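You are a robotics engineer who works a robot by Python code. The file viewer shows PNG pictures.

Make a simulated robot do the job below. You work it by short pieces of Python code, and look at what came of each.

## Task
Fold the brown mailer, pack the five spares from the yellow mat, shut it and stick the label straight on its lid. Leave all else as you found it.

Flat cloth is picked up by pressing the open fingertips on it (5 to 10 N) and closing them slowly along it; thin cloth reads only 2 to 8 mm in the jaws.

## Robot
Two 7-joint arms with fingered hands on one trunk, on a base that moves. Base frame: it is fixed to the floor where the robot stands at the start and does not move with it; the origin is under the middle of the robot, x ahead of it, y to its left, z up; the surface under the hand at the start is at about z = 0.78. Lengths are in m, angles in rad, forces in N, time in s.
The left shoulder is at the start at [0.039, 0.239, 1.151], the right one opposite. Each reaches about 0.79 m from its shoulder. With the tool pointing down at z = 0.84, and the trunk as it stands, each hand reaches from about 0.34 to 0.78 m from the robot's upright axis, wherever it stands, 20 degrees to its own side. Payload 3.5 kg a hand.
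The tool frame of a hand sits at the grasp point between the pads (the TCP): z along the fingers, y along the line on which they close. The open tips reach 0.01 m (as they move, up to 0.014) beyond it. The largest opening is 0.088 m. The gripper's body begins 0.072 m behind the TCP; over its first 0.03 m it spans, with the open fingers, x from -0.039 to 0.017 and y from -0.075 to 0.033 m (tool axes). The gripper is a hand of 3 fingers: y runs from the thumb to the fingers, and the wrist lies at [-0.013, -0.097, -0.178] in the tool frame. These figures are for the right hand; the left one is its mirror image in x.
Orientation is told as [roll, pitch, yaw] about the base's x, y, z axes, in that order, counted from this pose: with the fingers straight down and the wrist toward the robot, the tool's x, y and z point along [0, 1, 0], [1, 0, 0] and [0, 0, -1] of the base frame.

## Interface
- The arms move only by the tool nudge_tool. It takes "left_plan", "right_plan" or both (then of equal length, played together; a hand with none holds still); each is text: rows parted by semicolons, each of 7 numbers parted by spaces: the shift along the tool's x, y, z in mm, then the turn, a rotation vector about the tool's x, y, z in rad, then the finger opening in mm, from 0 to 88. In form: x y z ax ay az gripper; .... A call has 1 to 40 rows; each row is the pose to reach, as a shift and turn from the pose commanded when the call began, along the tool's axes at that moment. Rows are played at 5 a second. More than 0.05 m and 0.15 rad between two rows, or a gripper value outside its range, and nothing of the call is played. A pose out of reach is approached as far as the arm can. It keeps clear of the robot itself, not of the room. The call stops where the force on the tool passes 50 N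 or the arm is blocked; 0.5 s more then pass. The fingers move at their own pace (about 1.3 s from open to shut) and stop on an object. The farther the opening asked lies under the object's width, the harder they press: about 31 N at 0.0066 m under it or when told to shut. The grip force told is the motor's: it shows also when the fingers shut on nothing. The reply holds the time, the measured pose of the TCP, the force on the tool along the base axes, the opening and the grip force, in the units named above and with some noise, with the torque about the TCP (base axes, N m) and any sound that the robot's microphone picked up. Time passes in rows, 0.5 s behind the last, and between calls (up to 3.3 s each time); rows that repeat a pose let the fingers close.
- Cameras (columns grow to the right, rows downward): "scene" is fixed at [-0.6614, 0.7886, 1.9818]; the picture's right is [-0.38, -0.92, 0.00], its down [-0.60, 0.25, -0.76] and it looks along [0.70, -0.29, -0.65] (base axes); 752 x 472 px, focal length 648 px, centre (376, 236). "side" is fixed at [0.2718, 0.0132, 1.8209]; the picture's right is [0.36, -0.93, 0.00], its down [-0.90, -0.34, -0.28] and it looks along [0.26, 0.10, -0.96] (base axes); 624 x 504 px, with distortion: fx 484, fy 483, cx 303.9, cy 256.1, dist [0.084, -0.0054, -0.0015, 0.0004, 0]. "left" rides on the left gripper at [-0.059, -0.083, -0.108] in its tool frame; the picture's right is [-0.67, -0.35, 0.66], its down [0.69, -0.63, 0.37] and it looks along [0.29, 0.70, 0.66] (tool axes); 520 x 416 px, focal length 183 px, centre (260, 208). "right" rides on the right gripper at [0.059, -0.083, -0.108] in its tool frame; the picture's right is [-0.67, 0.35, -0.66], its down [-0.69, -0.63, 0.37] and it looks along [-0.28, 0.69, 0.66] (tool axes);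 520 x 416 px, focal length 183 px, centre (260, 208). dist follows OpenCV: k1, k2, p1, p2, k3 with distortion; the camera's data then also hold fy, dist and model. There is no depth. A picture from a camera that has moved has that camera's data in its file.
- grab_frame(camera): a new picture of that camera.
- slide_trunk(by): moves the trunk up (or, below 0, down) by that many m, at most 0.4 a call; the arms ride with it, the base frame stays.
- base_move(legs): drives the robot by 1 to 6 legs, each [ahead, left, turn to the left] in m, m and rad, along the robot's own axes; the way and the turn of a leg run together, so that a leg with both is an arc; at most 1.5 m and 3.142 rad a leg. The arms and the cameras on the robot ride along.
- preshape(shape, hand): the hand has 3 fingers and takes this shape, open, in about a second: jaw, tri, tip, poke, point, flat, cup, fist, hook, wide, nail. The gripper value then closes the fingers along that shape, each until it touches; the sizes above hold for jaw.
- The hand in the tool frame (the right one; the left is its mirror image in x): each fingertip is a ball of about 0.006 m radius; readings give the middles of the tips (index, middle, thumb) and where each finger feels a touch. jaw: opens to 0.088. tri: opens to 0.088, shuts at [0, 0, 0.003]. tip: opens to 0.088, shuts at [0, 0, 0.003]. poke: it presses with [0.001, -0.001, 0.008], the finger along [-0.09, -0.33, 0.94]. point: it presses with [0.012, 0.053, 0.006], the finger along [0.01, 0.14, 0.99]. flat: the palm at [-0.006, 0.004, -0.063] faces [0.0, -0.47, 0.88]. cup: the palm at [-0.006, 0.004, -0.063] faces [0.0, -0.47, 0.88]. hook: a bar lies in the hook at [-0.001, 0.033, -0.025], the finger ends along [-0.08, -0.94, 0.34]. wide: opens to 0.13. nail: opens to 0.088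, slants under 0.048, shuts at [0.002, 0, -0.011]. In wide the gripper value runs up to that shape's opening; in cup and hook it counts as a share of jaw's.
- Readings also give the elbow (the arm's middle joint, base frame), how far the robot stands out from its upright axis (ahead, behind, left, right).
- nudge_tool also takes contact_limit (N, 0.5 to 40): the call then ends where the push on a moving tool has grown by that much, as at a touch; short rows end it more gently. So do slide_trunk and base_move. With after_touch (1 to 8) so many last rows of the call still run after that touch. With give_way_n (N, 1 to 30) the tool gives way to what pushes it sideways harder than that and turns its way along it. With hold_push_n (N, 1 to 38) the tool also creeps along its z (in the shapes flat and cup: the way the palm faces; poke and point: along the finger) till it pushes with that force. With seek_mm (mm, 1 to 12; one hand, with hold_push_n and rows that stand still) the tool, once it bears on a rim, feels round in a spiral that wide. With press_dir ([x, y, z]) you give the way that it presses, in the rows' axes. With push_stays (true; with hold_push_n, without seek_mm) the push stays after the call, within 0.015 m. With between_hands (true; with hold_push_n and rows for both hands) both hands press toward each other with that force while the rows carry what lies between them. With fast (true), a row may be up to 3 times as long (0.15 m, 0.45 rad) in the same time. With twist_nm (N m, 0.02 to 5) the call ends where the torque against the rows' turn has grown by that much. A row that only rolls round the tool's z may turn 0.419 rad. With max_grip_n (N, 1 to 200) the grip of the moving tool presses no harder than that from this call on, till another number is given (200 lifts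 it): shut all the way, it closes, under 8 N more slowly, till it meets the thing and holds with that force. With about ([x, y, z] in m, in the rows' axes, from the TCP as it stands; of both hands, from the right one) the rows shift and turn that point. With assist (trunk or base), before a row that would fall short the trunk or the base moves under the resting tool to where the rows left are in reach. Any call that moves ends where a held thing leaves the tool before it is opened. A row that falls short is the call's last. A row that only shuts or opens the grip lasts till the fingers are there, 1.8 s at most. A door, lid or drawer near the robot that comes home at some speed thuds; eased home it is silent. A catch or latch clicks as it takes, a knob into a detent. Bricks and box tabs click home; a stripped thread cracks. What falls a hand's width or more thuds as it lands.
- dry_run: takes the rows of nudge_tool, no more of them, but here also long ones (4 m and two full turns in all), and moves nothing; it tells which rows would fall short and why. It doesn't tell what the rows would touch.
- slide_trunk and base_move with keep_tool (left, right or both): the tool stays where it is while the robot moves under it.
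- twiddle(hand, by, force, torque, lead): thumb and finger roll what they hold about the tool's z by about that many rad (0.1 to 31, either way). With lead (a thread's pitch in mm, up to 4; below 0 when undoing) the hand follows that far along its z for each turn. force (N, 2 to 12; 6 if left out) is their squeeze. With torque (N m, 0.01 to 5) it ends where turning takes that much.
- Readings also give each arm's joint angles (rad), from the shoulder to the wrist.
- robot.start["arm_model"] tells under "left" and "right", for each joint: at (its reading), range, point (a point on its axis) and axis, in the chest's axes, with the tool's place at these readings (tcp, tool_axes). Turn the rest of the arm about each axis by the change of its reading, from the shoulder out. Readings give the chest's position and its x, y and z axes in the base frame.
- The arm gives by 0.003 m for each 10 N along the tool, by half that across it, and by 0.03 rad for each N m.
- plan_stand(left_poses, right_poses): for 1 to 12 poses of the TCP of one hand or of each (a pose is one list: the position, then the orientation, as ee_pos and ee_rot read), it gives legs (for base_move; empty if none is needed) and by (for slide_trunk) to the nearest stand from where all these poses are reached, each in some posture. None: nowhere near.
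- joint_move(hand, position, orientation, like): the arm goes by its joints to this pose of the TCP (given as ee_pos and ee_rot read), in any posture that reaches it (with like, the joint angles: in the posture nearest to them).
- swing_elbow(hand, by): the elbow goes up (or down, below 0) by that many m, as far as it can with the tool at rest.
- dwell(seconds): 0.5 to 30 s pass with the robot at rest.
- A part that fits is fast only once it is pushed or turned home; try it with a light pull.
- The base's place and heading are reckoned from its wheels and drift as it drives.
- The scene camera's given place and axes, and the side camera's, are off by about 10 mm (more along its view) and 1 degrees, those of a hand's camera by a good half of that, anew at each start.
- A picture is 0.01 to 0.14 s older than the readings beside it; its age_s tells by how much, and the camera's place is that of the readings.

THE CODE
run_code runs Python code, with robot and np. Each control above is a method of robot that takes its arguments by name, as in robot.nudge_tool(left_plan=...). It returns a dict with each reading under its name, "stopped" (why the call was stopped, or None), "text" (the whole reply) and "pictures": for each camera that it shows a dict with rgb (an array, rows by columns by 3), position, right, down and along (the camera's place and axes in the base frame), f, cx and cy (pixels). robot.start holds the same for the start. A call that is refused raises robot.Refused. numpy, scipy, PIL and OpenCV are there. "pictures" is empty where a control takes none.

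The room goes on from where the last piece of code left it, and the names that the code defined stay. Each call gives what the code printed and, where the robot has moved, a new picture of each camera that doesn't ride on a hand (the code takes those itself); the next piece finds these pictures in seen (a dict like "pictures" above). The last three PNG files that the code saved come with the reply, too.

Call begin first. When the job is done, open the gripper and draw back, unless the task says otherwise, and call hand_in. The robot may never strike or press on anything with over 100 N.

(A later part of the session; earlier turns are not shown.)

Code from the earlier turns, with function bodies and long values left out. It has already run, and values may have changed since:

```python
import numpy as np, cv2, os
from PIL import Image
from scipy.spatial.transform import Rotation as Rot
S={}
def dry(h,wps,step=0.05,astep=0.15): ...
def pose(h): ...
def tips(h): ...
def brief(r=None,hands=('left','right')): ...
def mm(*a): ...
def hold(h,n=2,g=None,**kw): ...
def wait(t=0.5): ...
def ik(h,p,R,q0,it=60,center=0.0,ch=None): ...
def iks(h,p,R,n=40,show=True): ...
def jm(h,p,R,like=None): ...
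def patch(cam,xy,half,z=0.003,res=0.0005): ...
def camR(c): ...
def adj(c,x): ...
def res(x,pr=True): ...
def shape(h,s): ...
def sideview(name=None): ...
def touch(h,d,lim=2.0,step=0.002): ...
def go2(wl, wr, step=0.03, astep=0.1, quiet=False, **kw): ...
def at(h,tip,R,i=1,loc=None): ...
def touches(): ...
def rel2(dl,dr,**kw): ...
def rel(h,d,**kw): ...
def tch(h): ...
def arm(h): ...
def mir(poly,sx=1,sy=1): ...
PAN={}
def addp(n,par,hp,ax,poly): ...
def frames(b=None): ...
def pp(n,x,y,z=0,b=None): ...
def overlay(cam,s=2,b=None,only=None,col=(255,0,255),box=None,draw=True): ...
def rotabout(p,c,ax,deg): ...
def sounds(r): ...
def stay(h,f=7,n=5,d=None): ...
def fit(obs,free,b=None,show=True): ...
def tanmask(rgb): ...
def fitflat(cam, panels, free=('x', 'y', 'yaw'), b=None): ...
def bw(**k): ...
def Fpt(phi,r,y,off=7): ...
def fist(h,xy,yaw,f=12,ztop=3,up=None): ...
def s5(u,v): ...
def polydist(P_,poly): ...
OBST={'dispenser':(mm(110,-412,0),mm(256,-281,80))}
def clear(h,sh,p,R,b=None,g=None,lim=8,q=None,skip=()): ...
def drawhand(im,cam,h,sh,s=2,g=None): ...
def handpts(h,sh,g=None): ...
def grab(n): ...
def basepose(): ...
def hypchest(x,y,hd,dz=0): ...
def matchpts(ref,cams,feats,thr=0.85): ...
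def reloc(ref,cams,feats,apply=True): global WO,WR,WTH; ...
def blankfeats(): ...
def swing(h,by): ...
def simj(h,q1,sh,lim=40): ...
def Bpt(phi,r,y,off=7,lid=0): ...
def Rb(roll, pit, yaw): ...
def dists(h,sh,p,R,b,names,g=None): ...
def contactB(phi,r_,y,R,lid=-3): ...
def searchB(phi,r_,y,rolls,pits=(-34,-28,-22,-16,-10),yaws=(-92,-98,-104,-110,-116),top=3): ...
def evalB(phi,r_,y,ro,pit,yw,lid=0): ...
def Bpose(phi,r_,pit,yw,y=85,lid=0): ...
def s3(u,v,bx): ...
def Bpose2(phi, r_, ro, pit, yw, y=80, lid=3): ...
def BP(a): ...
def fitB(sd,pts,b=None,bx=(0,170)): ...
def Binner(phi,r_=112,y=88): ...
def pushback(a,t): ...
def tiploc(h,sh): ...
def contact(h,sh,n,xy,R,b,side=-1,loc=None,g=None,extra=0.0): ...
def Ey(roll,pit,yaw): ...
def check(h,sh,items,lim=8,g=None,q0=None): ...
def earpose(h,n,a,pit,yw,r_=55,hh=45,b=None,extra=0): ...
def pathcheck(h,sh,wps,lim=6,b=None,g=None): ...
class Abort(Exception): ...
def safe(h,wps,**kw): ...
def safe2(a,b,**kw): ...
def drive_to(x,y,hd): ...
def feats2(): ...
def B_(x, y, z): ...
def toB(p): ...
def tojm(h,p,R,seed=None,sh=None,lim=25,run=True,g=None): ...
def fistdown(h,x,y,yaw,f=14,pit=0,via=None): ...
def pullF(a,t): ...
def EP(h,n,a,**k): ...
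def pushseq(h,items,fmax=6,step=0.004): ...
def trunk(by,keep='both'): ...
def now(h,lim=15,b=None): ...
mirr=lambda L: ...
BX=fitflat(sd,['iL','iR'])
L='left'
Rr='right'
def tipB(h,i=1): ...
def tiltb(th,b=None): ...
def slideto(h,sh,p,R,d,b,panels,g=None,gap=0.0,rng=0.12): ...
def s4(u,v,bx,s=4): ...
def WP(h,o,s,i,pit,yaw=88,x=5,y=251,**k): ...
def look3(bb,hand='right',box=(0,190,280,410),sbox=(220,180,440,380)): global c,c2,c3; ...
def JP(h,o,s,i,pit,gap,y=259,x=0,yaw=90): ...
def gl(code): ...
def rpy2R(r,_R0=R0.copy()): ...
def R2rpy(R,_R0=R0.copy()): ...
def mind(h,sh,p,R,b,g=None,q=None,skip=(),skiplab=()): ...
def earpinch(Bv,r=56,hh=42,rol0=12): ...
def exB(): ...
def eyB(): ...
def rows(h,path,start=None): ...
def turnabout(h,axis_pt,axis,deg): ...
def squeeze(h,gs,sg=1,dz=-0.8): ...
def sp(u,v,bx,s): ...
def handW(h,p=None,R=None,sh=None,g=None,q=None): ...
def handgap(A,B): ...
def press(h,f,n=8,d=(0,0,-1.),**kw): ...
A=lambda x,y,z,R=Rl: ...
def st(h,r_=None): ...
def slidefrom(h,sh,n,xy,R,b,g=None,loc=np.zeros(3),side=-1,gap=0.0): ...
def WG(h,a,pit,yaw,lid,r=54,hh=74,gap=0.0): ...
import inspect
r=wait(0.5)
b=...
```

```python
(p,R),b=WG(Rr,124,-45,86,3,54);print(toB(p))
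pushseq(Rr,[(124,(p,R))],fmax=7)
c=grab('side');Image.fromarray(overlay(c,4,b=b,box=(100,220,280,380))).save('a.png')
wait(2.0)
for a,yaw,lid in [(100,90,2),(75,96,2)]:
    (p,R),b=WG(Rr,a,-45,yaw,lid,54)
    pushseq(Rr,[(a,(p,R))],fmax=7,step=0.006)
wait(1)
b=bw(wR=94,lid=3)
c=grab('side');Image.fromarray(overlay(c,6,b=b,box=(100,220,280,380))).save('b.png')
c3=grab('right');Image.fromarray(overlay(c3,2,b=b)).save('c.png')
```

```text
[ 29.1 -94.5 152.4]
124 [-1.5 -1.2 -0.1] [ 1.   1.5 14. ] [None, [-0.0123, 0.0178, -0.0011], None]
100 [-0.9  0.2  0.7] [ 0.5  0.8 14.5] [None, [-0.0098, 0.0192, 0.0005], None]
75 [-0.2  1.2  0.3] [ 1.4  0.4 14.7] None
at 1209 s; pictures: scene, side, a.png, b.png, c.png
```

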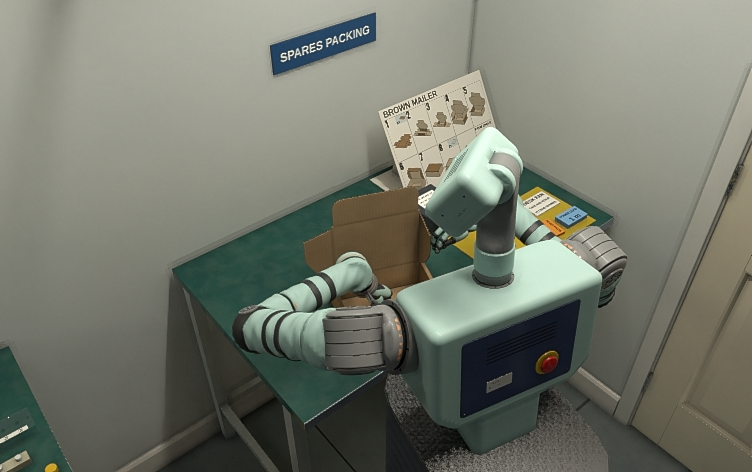

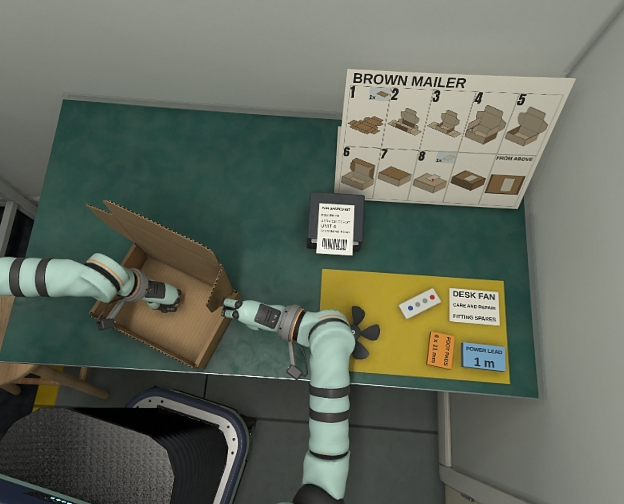

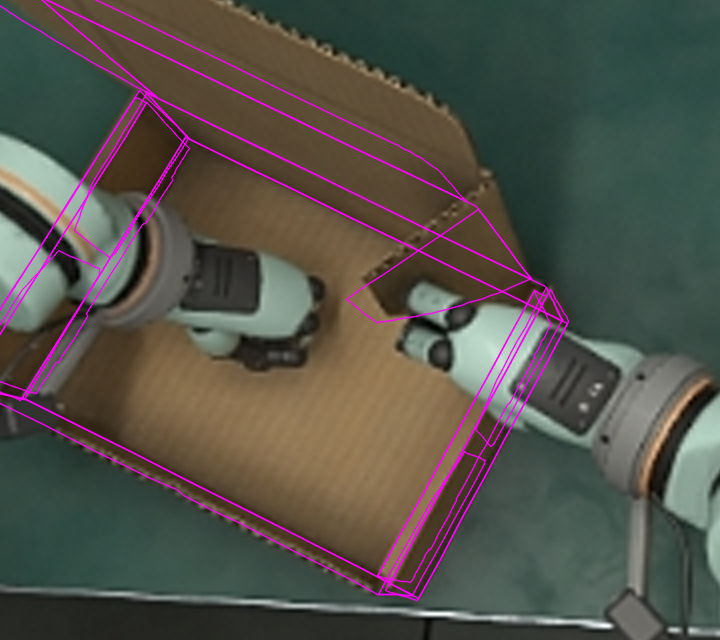

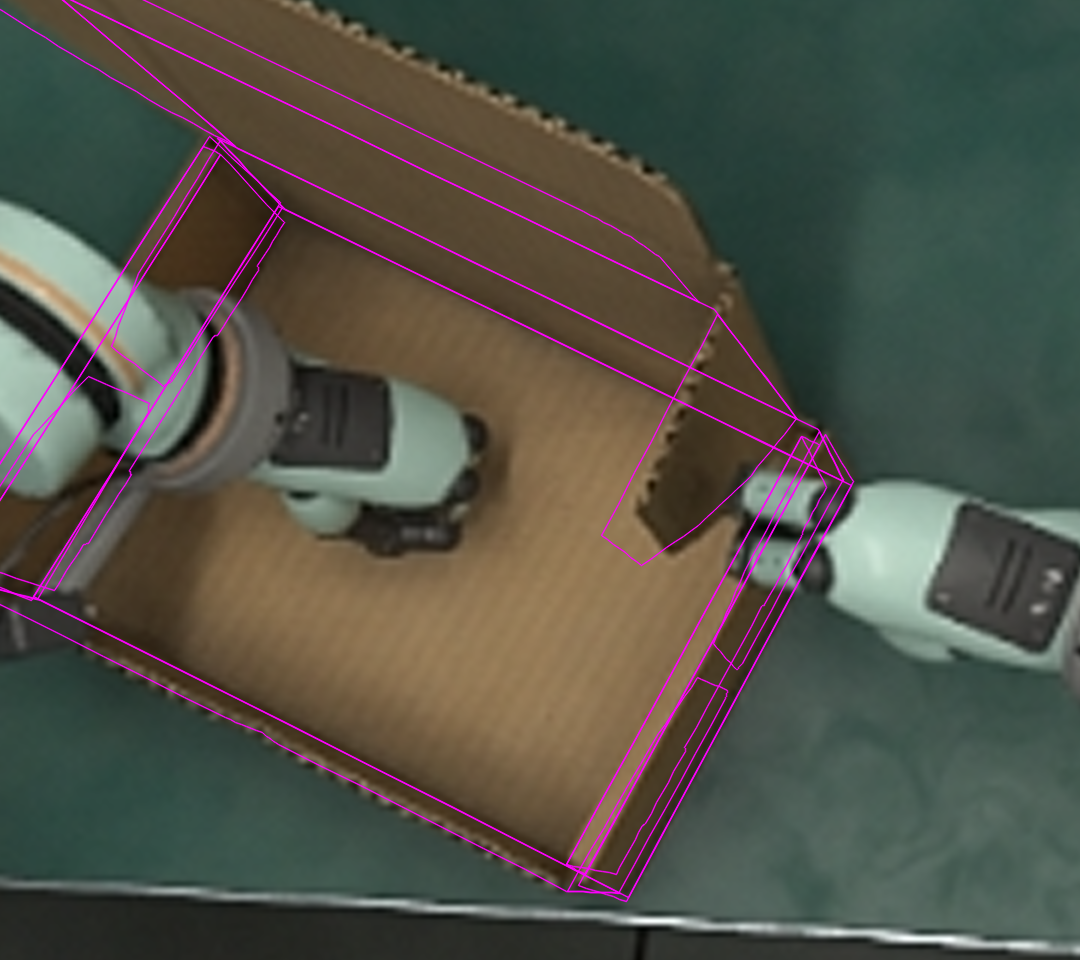

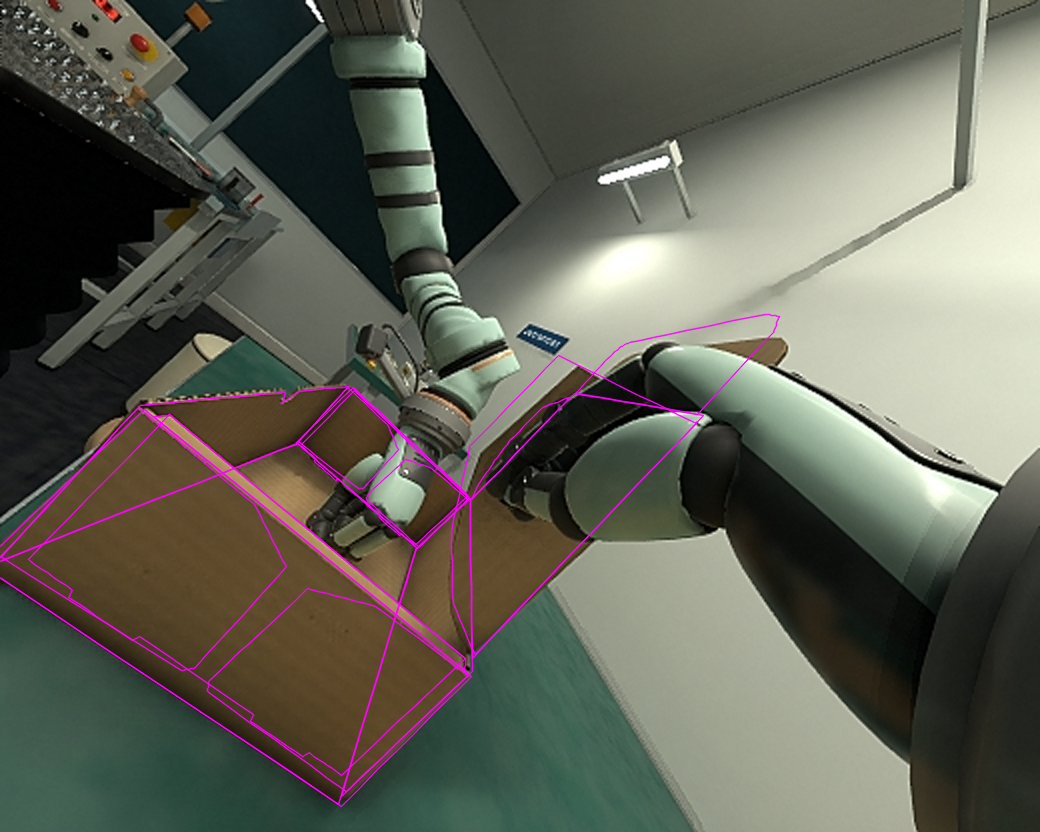

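```python
for a,yaw,lid in [(100,90,0),(120,86,-2),(131,84,-4)]:
    (p,R),b=WG(Rr,a,-45,yaw,lid,54);print(toB(p))
    pushseq(Rr,[(a,(p,R))],fmax=7)
c=grab('side');Image.fromarray(overlay(c,4,b=b,box=(100,220,280,380))).save('a.png')
wait(2.5)
for a,yaw,lid in [(105,90,-2),(78,96,0)]:
    (p,R),b=WG(Rr,a,-45,yaw,lid,54)
    pushseq(Rr,[(a,(p,R))],fmax=7,step=0.006)
wait(1)
b=bw(wR=94,lid=-3)
c=grab('side');Image.fromarray(overlay(c,6,b=b,box=(100,220,280,380))).save('b.png')
c3=grab('right');Image.fromarray(overlay(c3,2,b=b)).save('c.png')
```

```text
[  30.4 -115.   155.2]
100 [-1.4 -0.8 -0.9] [ 1.6  0.4 14. ] [None, [-0.0099, 0.0188, 0.0], None]
[ 34.7 -97.8 156.9]
120 [-1.1 -1.8  0.2] [ 0.4  0.6 14.9] [None, [-0.0121, 0.0185, -0.0006], None]
[ 40.6 -88.7 158.2]
131 [-1.7 -1.9  0. ] [ 1.1  1.  14.8] [None, [-0.0132, 0.0178, -0.0005], None]
105 [ 0.2 -0.4  0.7] [-0.2  0.5 14.2] [None, [-0.0113, 0.0189, -0.0009], None]
78 [ 0.3 -0.5 -0.8] [ 0.4  0.2 14. ] None
at 1220 s; pictures: scene, side, a.png, b.png, c.png
```

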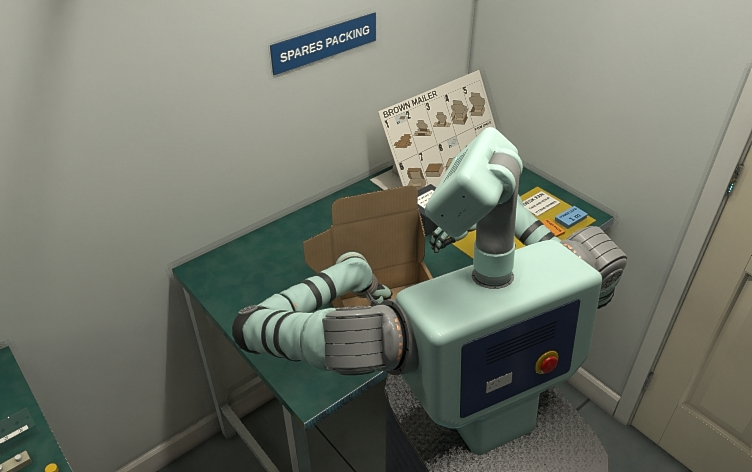

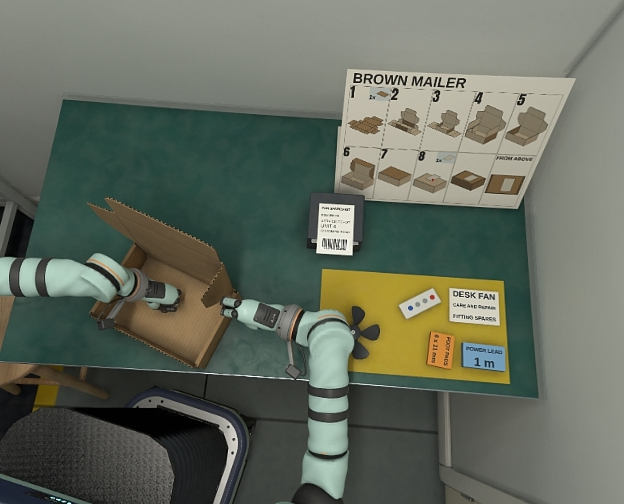

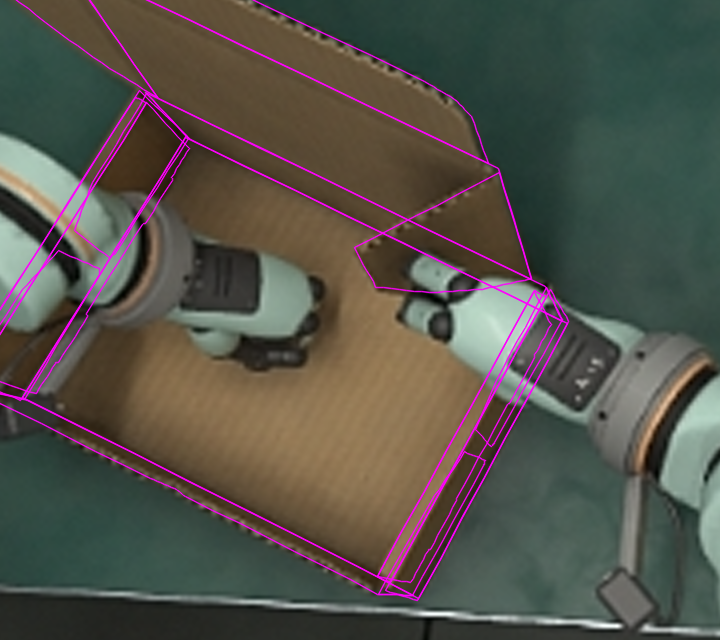

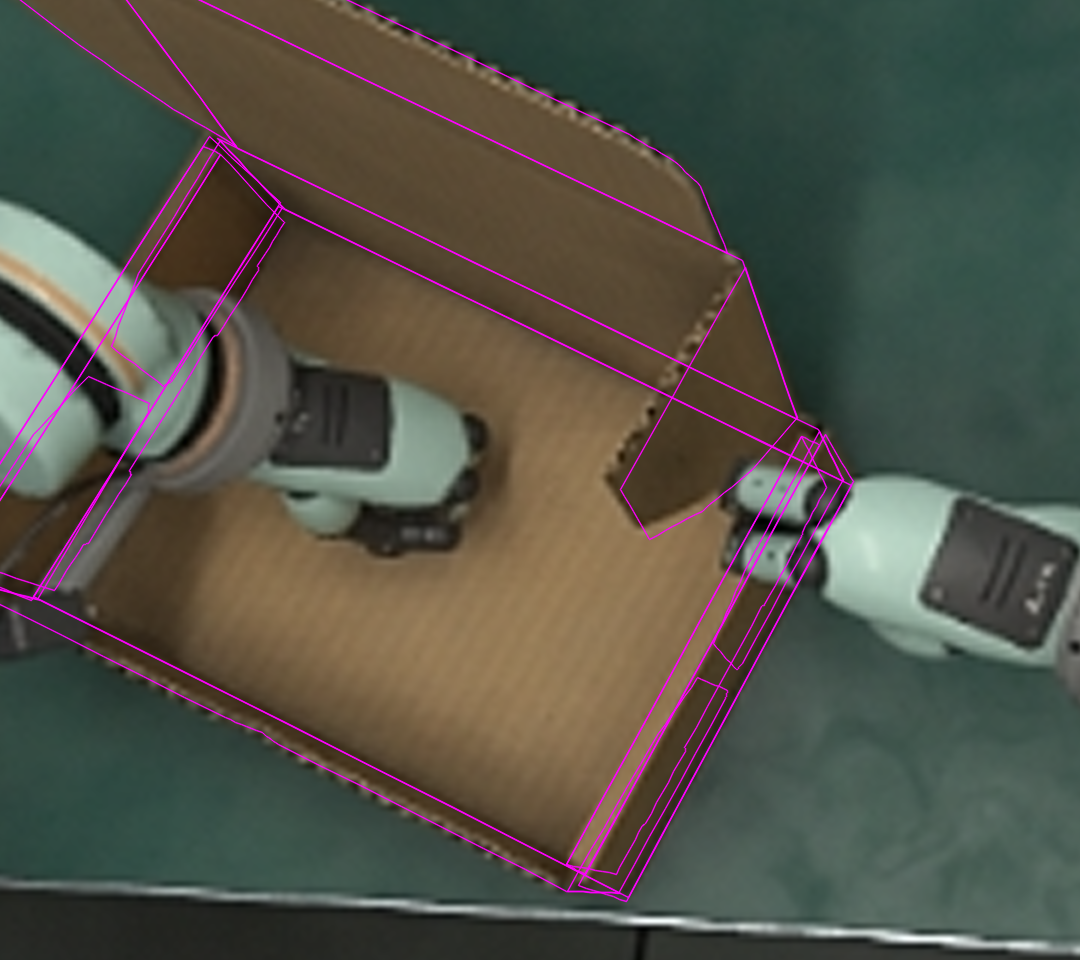

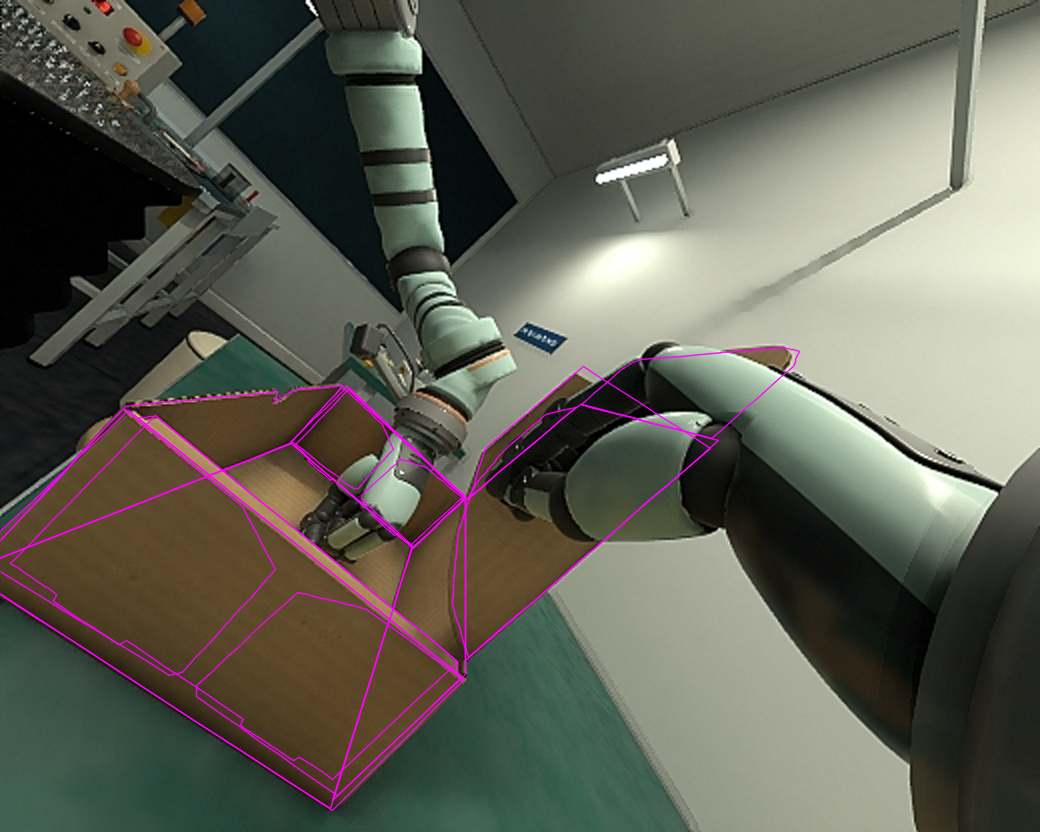

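```python
BX.update(wR=96,lid=-2.5)
print(OBST)
arm(Rr);arm(L)
```

```text
{'dispenser': (array([ 0.11 , -0.412,  0.   ]), array([ 0.256, -0.281,  0.08 ])), 'fan': (array([-0.115, -0.455,  0.   ]), array([ 0.   , -0.335,  0.04 ])), 'items': (array([-0.125, -0.725,  0.   ]), array([ 0.06 , -0.49 ,  0.045]))}
right q [0.374, 0.593, -0.094, 1.747, 2.416, -1.536, -0.742] elbow [-378. -334.  145.] wrist [-100. -335.  214.]
left q [0.988, 0.628, -1.203, 1.724, 1.309, -1.147, 0.375] elbow [-67. 360. 235.] wrist [-19.  81. 188.]
at 1220 s; pictures: none, as the robot has not moved
```

```python
Rw=Ey(0,0,90)
wps=[(B_(0,-175,160),Ey(0,-35,92)),(B_(-42,-140,135),Ey(0,-10,90)),(B_(-42,-117,108),Rw)]
print(pathcheck(Rr,'jaw',wps,g=36,lim=6))
check(Rr,'jaw',[('pinch',(B_(-42,-117,62),Rw),BX)],g=36)
print(handgap(handW(L),handW(Rr,B_(-42,-117,62),Rw,'jaw',36)))
safe(Rr,[wps[0]],step=0.015,quiet=True)
safe(Rr,[(p,R,36) for p,R in wps[1:]],step=0.02)
print(toB(tips(Rr)))
safe(Rr,[(B_(-42,-117,62),Rw)],step=0.01,contact_limit=4)
print(toB(tips(Rr)))
look3(BX)
```

```text
0
pinch [ 0.55  0.85 -0.69  2.14  1.57 -1.38 -0.  ] 0.0 
(74, 'index0', 'middle1')
right p [-116.9  -99.6  106.2] rpy [-0.2 -0.2 67.7] F [-0.1  0.7  1.2] w 0.0353 gf 0.0
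[[ -45.7  -94.3  103.2]
 [ -32.6  -94.2  103.6]
 [ -41.  -142.7  103.8]]
right p [-116.6  -97.5   63. ] rpy [ 0.3  0.  67.9] F [-0.3 -0.  -0.2] w 0.0353 gf 0.1
[[ -46.3  -92.2   59.9]
 [ -33.2  -92.1   60.3]
 [ -41.4 -140.6   60.7]]
at 1225 s; pictures: scene, side, a.png, b.png, c.png
```

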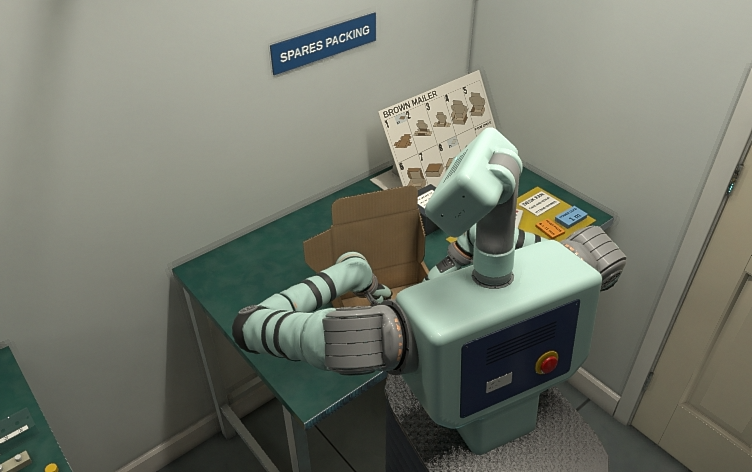

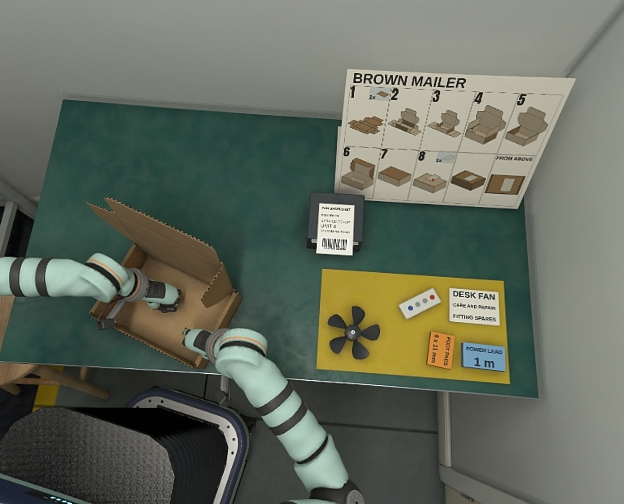

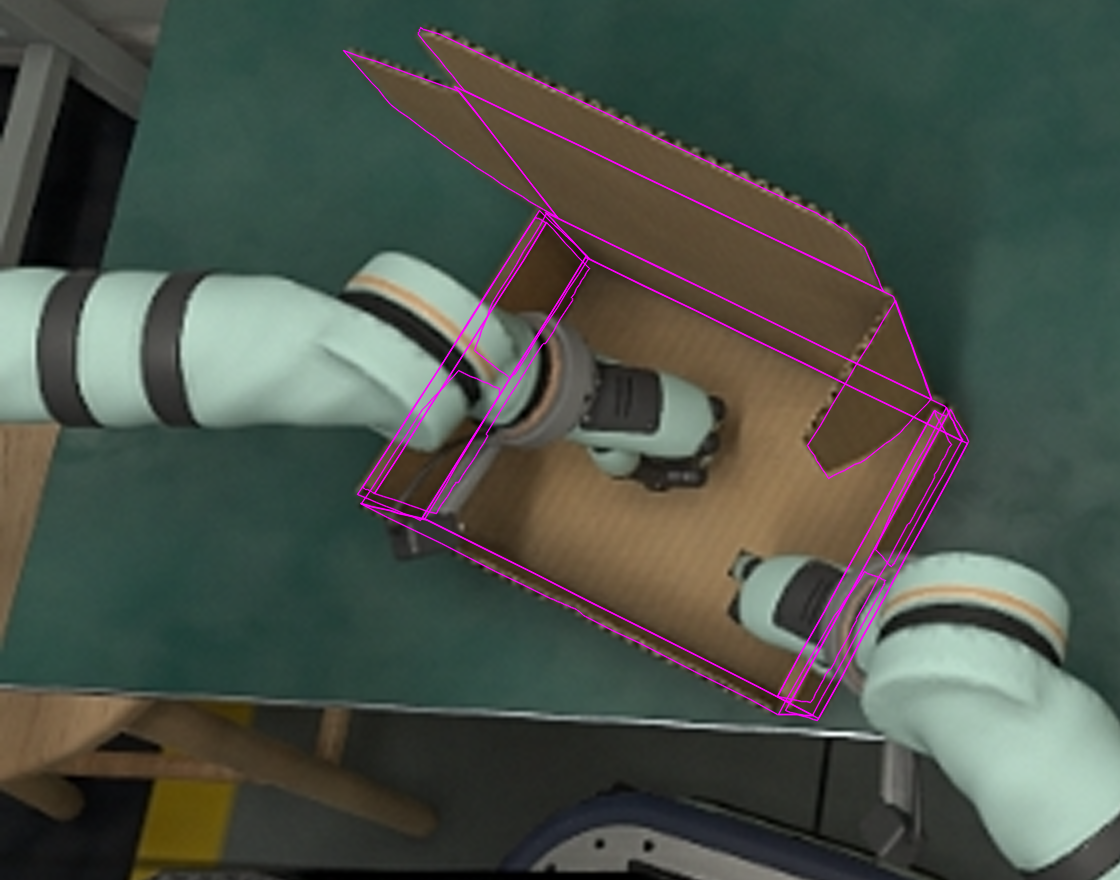

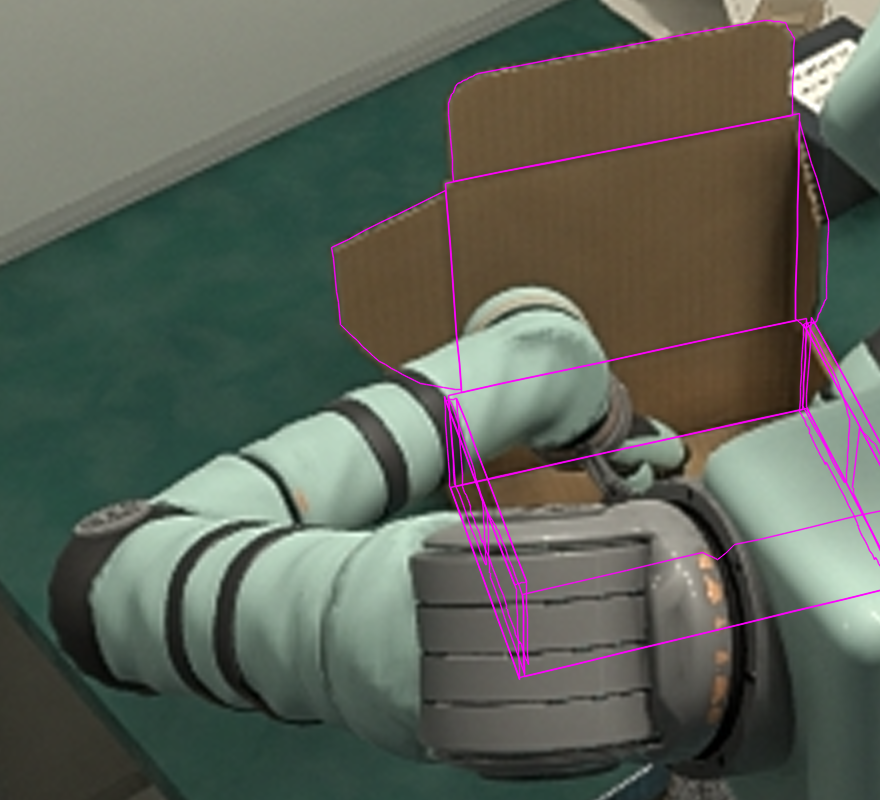

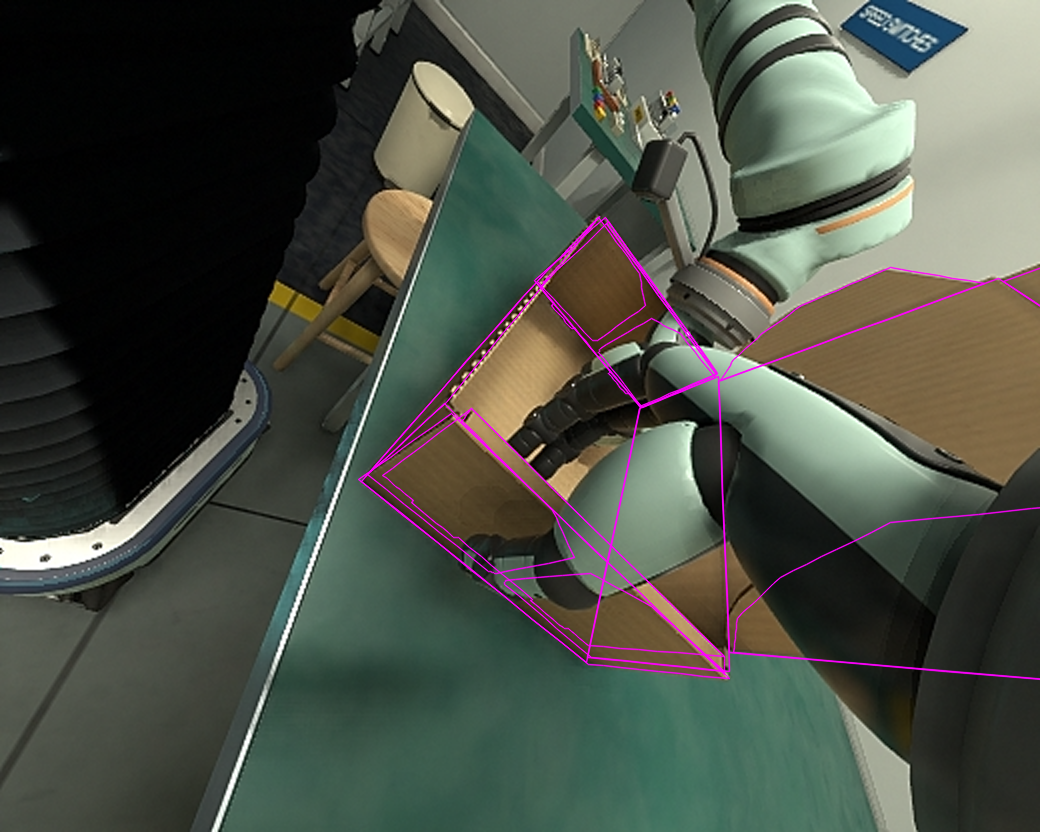

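```python
r=hold(Rr,6,0,max_grip_n=15);st(Rr,r)
pL,RL=pose(L)
wps=[(pL+mm(0,0,40),RL),(B_(-25,35,125),RL),(B_(-60,140,150),RL)]
print(pathcheck(L,'fist',wps,lim=6))
safe(L,wps,step=0.02);arm(L);st(Rr)
```

```text
[1.  0.3 0.2] 0.0042 15.3 [-107.7   59.3 -126.1   61.2] -0.1 None
0
left p [-35.8 142.8 144.8] rpy [  0.1   9.9 -82.3] F [ 0.1  0.4 -0.9] w 0.0807 gf 0.0
left q [1.079, 1.206, -1.028, 2.258, 1.716, -1.26, 0.422] elbow [-82. 489. 352.] wrist [-34. 206. 339.]
[ 0.8  0.6 -0.8] 0.0041 15.2 [-108.1   59.5 -125.8   61.2] 0.0 None
at 1231 s; pictures: scene, side
```

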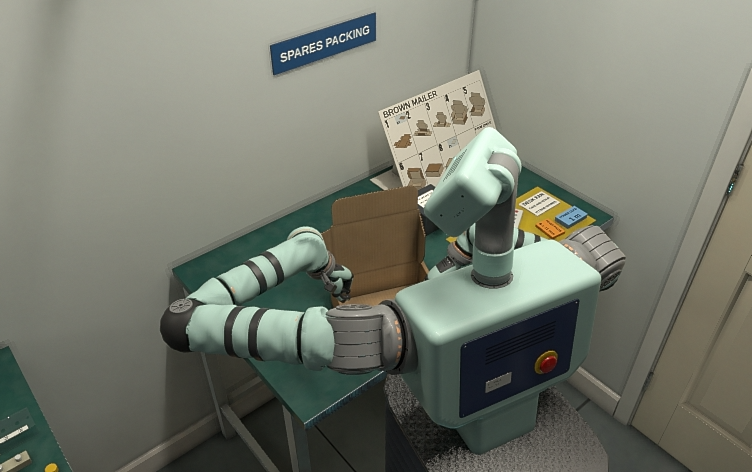

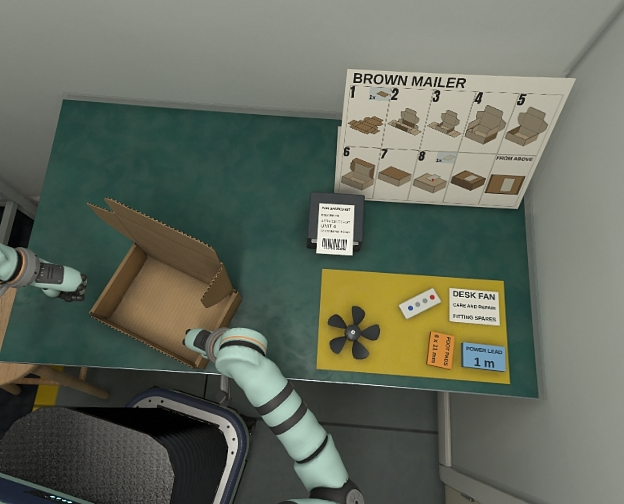

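```python
p0,Rh0=pose(Rr);pb=mm(*toB(p0));Rb0=Rot.from_euler('z',BX['yaw'],degrees=True).as_matrix();Rrel=Rb0.T@Rh0
wps=[]
for t in np.linspace(0,1,6)[1:]:
    yaw=BX['yaw']*(1-t);x=BX['x']+(-30-BX['x'])*t;y=BX['y']+(-120-BX['y'])*t
    Rb=Rot.from_euler('z',yaw,degrees=True).as_matrix();p=mm(x,y,0)+Rb@pb;p[2]=p0[2]+0.001
    wps.append((p,Rb@Rrel));print(np.round(p*1000))
print(dry(Rr,wps))
safe(Rr,wps,step=0.006,astep=0.03)
bn=bw(x=-30,y=-120,yaw=0)
look3(bn,box=(80,180,340,400),sbox=(280,160,500,360))
```

```text
[-107. -125.   64.]
[ -99. -154.   64.]
[ -90. -181.   64.]
[ -81. -208.   64.]
[ -71. -234.   64.]
every row is in reach
right fingertips at the last pose, as now bent (base frame): [[0.377, 0.111, 0.841], [0.39, 0.115, 0.84], [0.387, 0.096, 0.842]]
right p [ -72.1 -236.4   64.1] rpy [ 0.3 -0.1 90.3] F [-0.5 -0.8 -1. ] w 0.0039 gf 15.0
at 1237 s; pictures: scene, side, a.png, b.png, c.png
```

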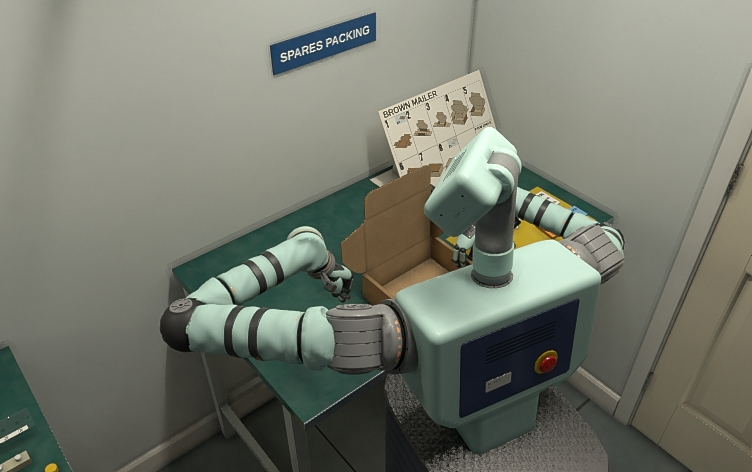

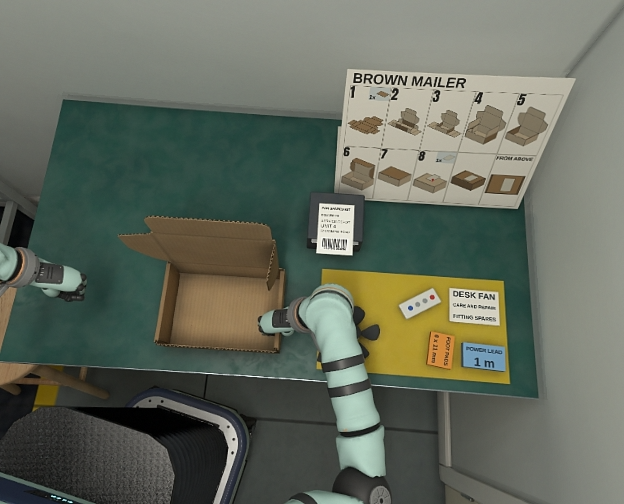

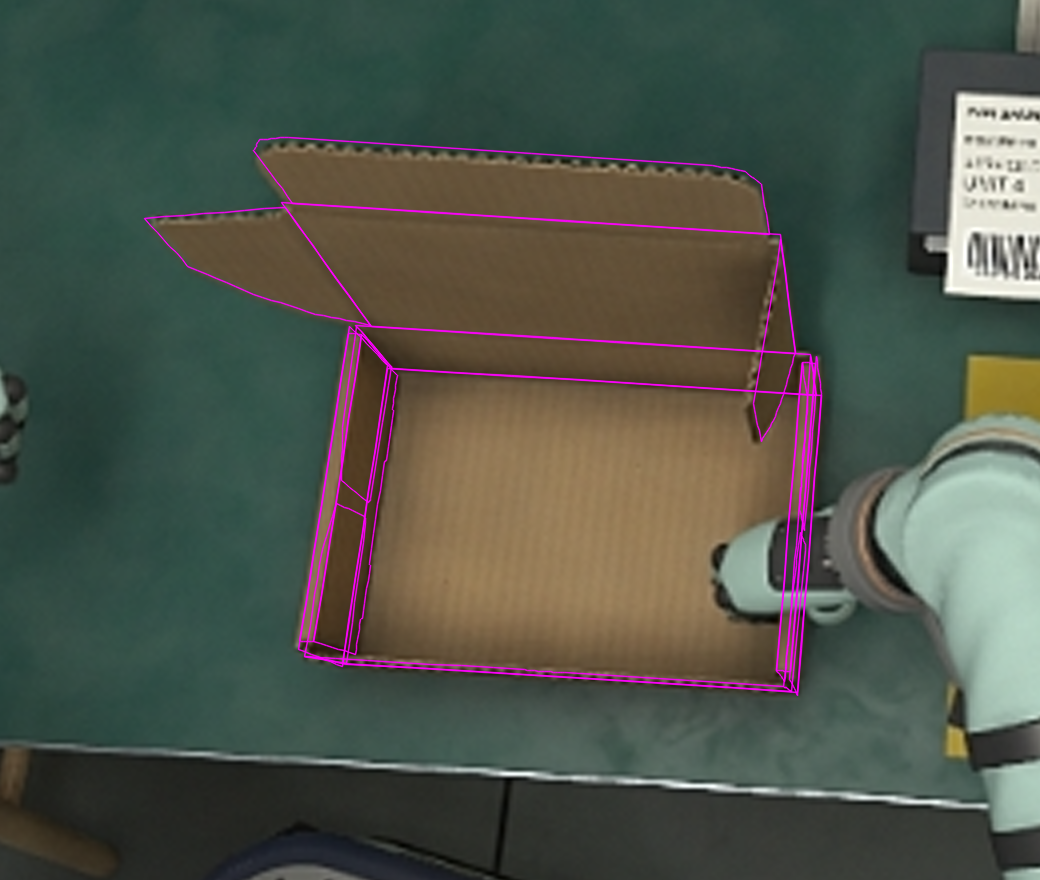

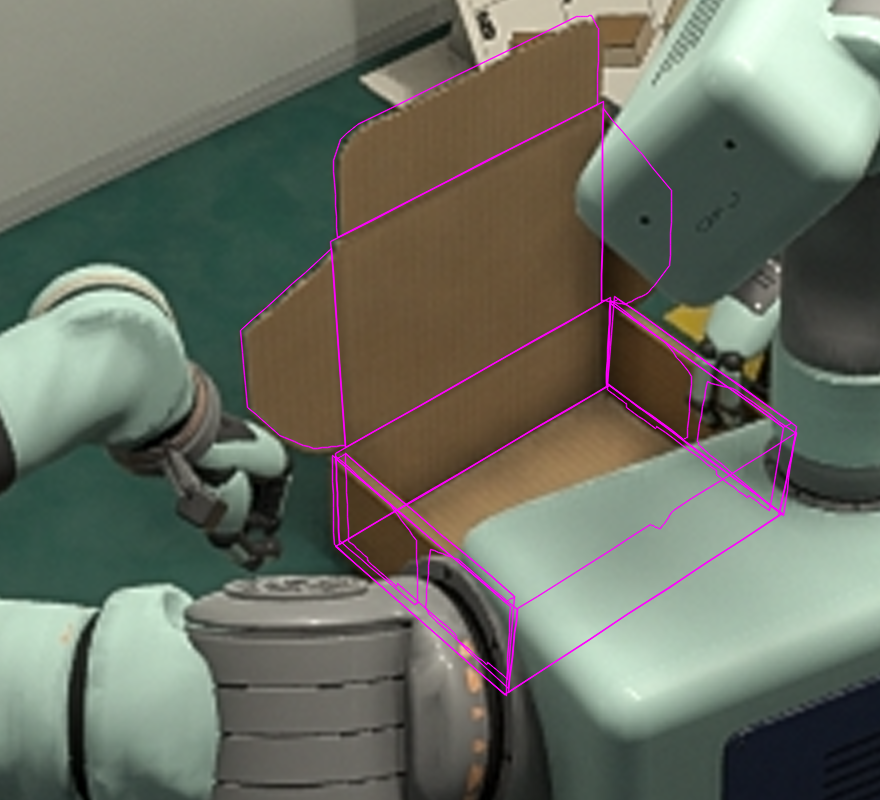

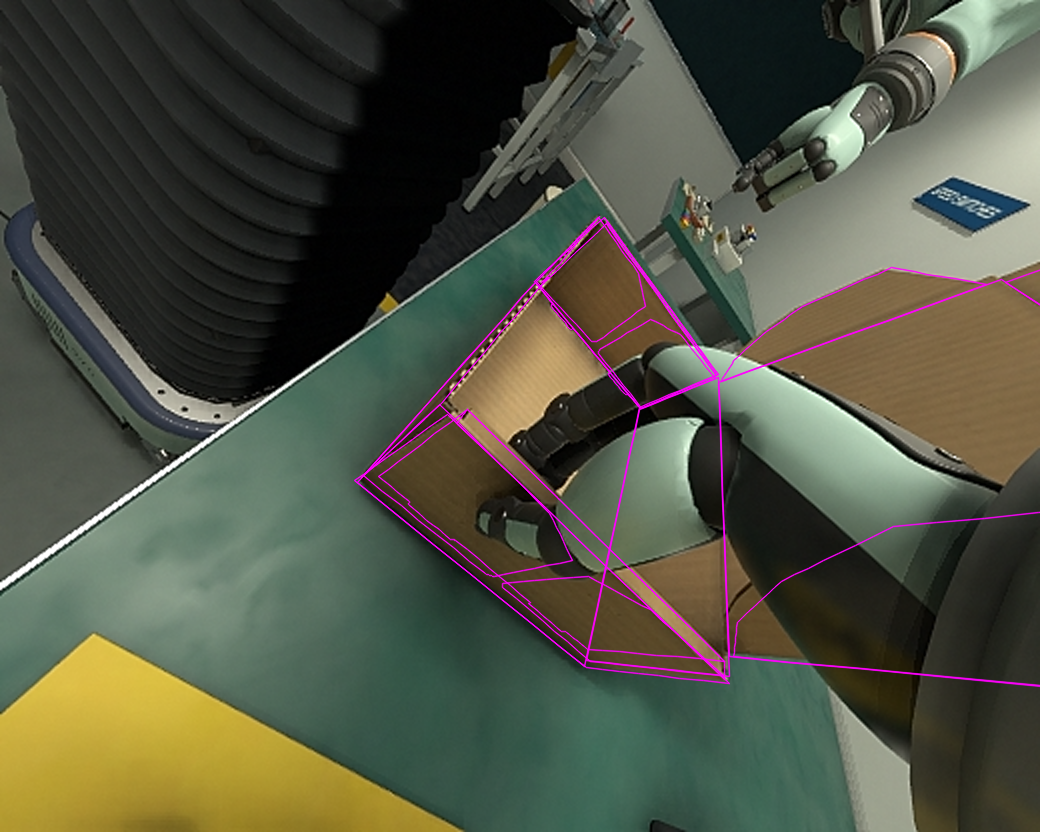

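```python
BX.update(x=-30.5,y=-120,yaw=0.2,lid=-2)
hold(Rr,5,36)
safe(Rr,[(B_(-42,-117,115),Ey(0,0,90))],step=0.015)
q=S['right_joint angles']
for x,y,yaw,pit in [(5,-25,60,10),(-10,-15,45,10),(0,0,45,10),(0,0,35,15),(0,-10,50,12),(-15,-20,55,10),(10,0,45,15)]:
    R=Ey(0,pit,yaw);p=B_(x,y,-7);qq,e,_=ik(Rr,p,R,q,center=0.2)
    print(x,y,yaw,pit,np.round(qq,2),round(e,3),clear(Rr,'fist',p,R,BX,q=qq,lim=30,skip=('base',)))
```

```text
right p [ -72.6 -235.9  115.4] rpy [ 0.3 -0.1 90.3] F [ 0.1  0.5 -0.6] w 0.0329 gf 0.0
5 -25 60 10 [ 0.7   0.69 -0.76  1.66  1.51 -1.41 -0.09] 0.0 wrist~wR:-14 forearm~wR:-4 thumb2~table:-1 middle0~table:4 middle1~table:4 ring~wR:5 index0~table:7 index1~table:7 thumb1~table:7 middle2~table:13 index2~table:15 cam~F:26
-10 -15 45 10 [ 0.65  0.71 -0.78  1.8   1.31 -1.38  0.27] 0.0 thumb2~table:-1 middle0~table:4 middle1~table:4 index0~table:7 index1~table:7 thumb1~table:7 middle2~table:13 index2~table:15 wrist~wR:21 cam~F:28
0 0 45 10 [ 0.68  0.67 -0.8   1.76  1.29 -1.38  0.3 ] 0.0 thumb2~table:-1 middle0~table:4 middle1~table:4 index0~table:7 index1~table:7 thumb1~table:7 middle2~table:13 index2~table:15 wrist~wR:21 cam~F:26
0 0 35 15 [ 0.76  0.67 -0.89  1.76  1.26 -1.46  0.59] 0.0 thumb2~table:-2 middle0~table:1 middle1~table:1 index0~table:4 index1~table:4 thumb1~table:7 middle2~table:13 index2~table:14 wrist~wR:30
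0 -10 50 12 [ 0.72  0.69 -0.82  1.73  1.38 -1.4   0.2 ] 0.0 thumb2~table:-1 middle0~table:3 middle1~table:3 index0~table:6 index1~table:6 thumb1~table:7 wrist~wR:9 middle2~table:13 index2~table:14 forearm~wR:19 cam~F:28 ring~wR:29
-15 -20 55 10 [ 0.65  0.73 -0.78  1.77  1.42 -1.38  0.06] 0.0 thumb2~table:-1 middle0~table:4 middle1~table:4 index0~table:7 index1~table:7 thumb1~table:7 wrist~wR:12 middle2~table:13 index2~table:15 forearm~wR:22 cam~F:29 ring~wR:29
10 0 45 15 [ 0.79  0.65 -0.89  1.68  1.35 -1.44  0.36] 0.0 thumb2~table:-2 middle0~table:1 middle1~table:1 index0~table:4 index1~table:4 thumb1~table:7 middle2~table:13 index2~table:14 wrist~wR:16 middle0~B:25 palm~B:25 forearm~wR:26
at 1241 s; pictures: scene, side
```

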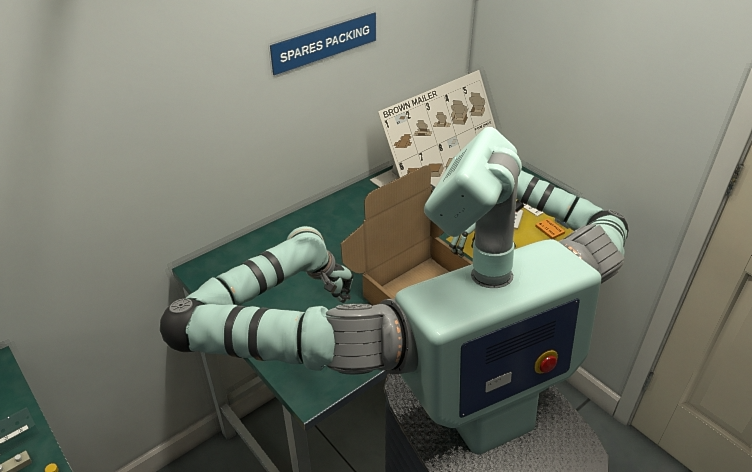

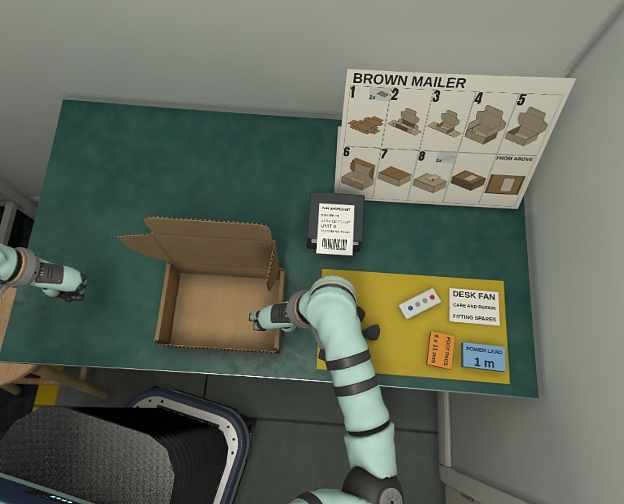

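```python
R=Ey(0,10,30);bl=bw(lid=15)
p=B_(-5,5,-7);qq,e,_=ik(Rr,p,R,q,center=0.2);print(np.round(qq,2),clear(Rr,'fist',p,R,bl,q=qq,lim=30,skip=('base',)))
safe(Rr,[(B_(-55,-90,120),Ey(0,5,60))],step=0.02,quiet=True)
shape(Rr,'fist')
via=[(B_(-35,-10,110),R),(B_(-15,5,60),R)]
print(pathcheck(Rr,'fist',via+[(B_(-5,5,8),R)],lim=10))
fistdown(Rr,-5,5,30,15,10,via)
shape(L,'jaw');hold(L,8,0,max_grip_n=15)
WSL=[(0,-45,105,-2,52,74,0.012),(0,-45,105,-2,52),(20,-45,105,5,54),(38,-45,102,11,54),(55,-45,100,11,54),(72,-45,97,10,54),(95,-45,92,10,54),(118,-45,86,4,54),(131,-45,84,-4,54)]
witl=[(w[0],)+WG(L,*w) for w in WSL]
check(L,'jaw',witl,g=0)
print([toB(w[1][0]) for w in witl]);print(toB(tips(L)),toB(pose(L)[0]))
```

```text
[ 0.65  0.66 -0.82  1.84  1.13 -1.43  0.66] thumb2~table:-1 middle0~table:4 middle1~table:4 index0~table:7 index1~table:7 thumb1~table:7 middle2~table:13 index2~table:15 wrist~wR:23 cam~F:26
0
right holds [-4.8 -4.2 16.2] [-3.9  5.9 -5.9]
0 [ 0.72  0.29  0.01  1.26  2.29 -1.84 -0.71] 0.0 
0 [ 0.68  0.29  0.01  1.33  2.28 -1.83 -0.68] 0.0 index0~wL:0 index1~wL:0 index2~wL:1
20 [ 0.58  0.32 -0.05  1.5   2.28 -1.75 -0.66] 0.0 index2~wL:0 index1~wL:2 index0~wL:5
38 [ 0.49  0.33 -0.09  1.65  2.19 -1.61 -0.66] 0.0 index2~wL:0 index1~wL:4
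55 [ 0.44  0.33 -0.13  1.72  2.12 -1.51 -0.67] 0.0 index2~wL:0 index1~wL:4 middle2~wL:6 middle1~wL:8
72 [ 0.41  0.33 -0.19  1.79  2.03 -1.39 -0.66] 0.0 index2~wL:0 middle2~wL:2 index1~wL:4 middle1~wL:4
95 [ 0.39  0.34 -0.27  1.86  1.87 -1.19 -0.65] 0.0 middle1~wL:0 middle2~wL:0 index2~wL:1 middle0~wL:4 index1~wL:5
118 [ 0.42  0.38 -0.36  1.89  1.69 -0.98 -0.58] 0.0 middle1~wL:0 middle2~wL:0 middle0~wL:4 index2~wL:5
131 [ 0.48  0.4  -0.41  1.86  1.64 -0.89 -0.54] 0.0 middle2~wL:0 middle1~wL:1 middle0~wL:5 index2~wL:8
[array([116. , 165.4, 152. ]), array([104. , 165.4, 152.7]), array([ 73.3, 168.4, 153.2]), array([ 48.6, 163.4, 148.8]), array([ 34.8, 153.9, 146.5]), array([ 25.5, 140.2, 145.8]), array([ 18.6, 119.3, 144.9]), array([ 26.4,  99.7, 151.3]), array([ 40.6,  88.7, 158.2])]
[[ -9.5 260.6 141.8]
 [  5.3 263.1 143.4]
 [ -2.1 264.8 145.1]] [ -4.3 262.5 145.2]
at 1259 s; pictures: scene, side
```

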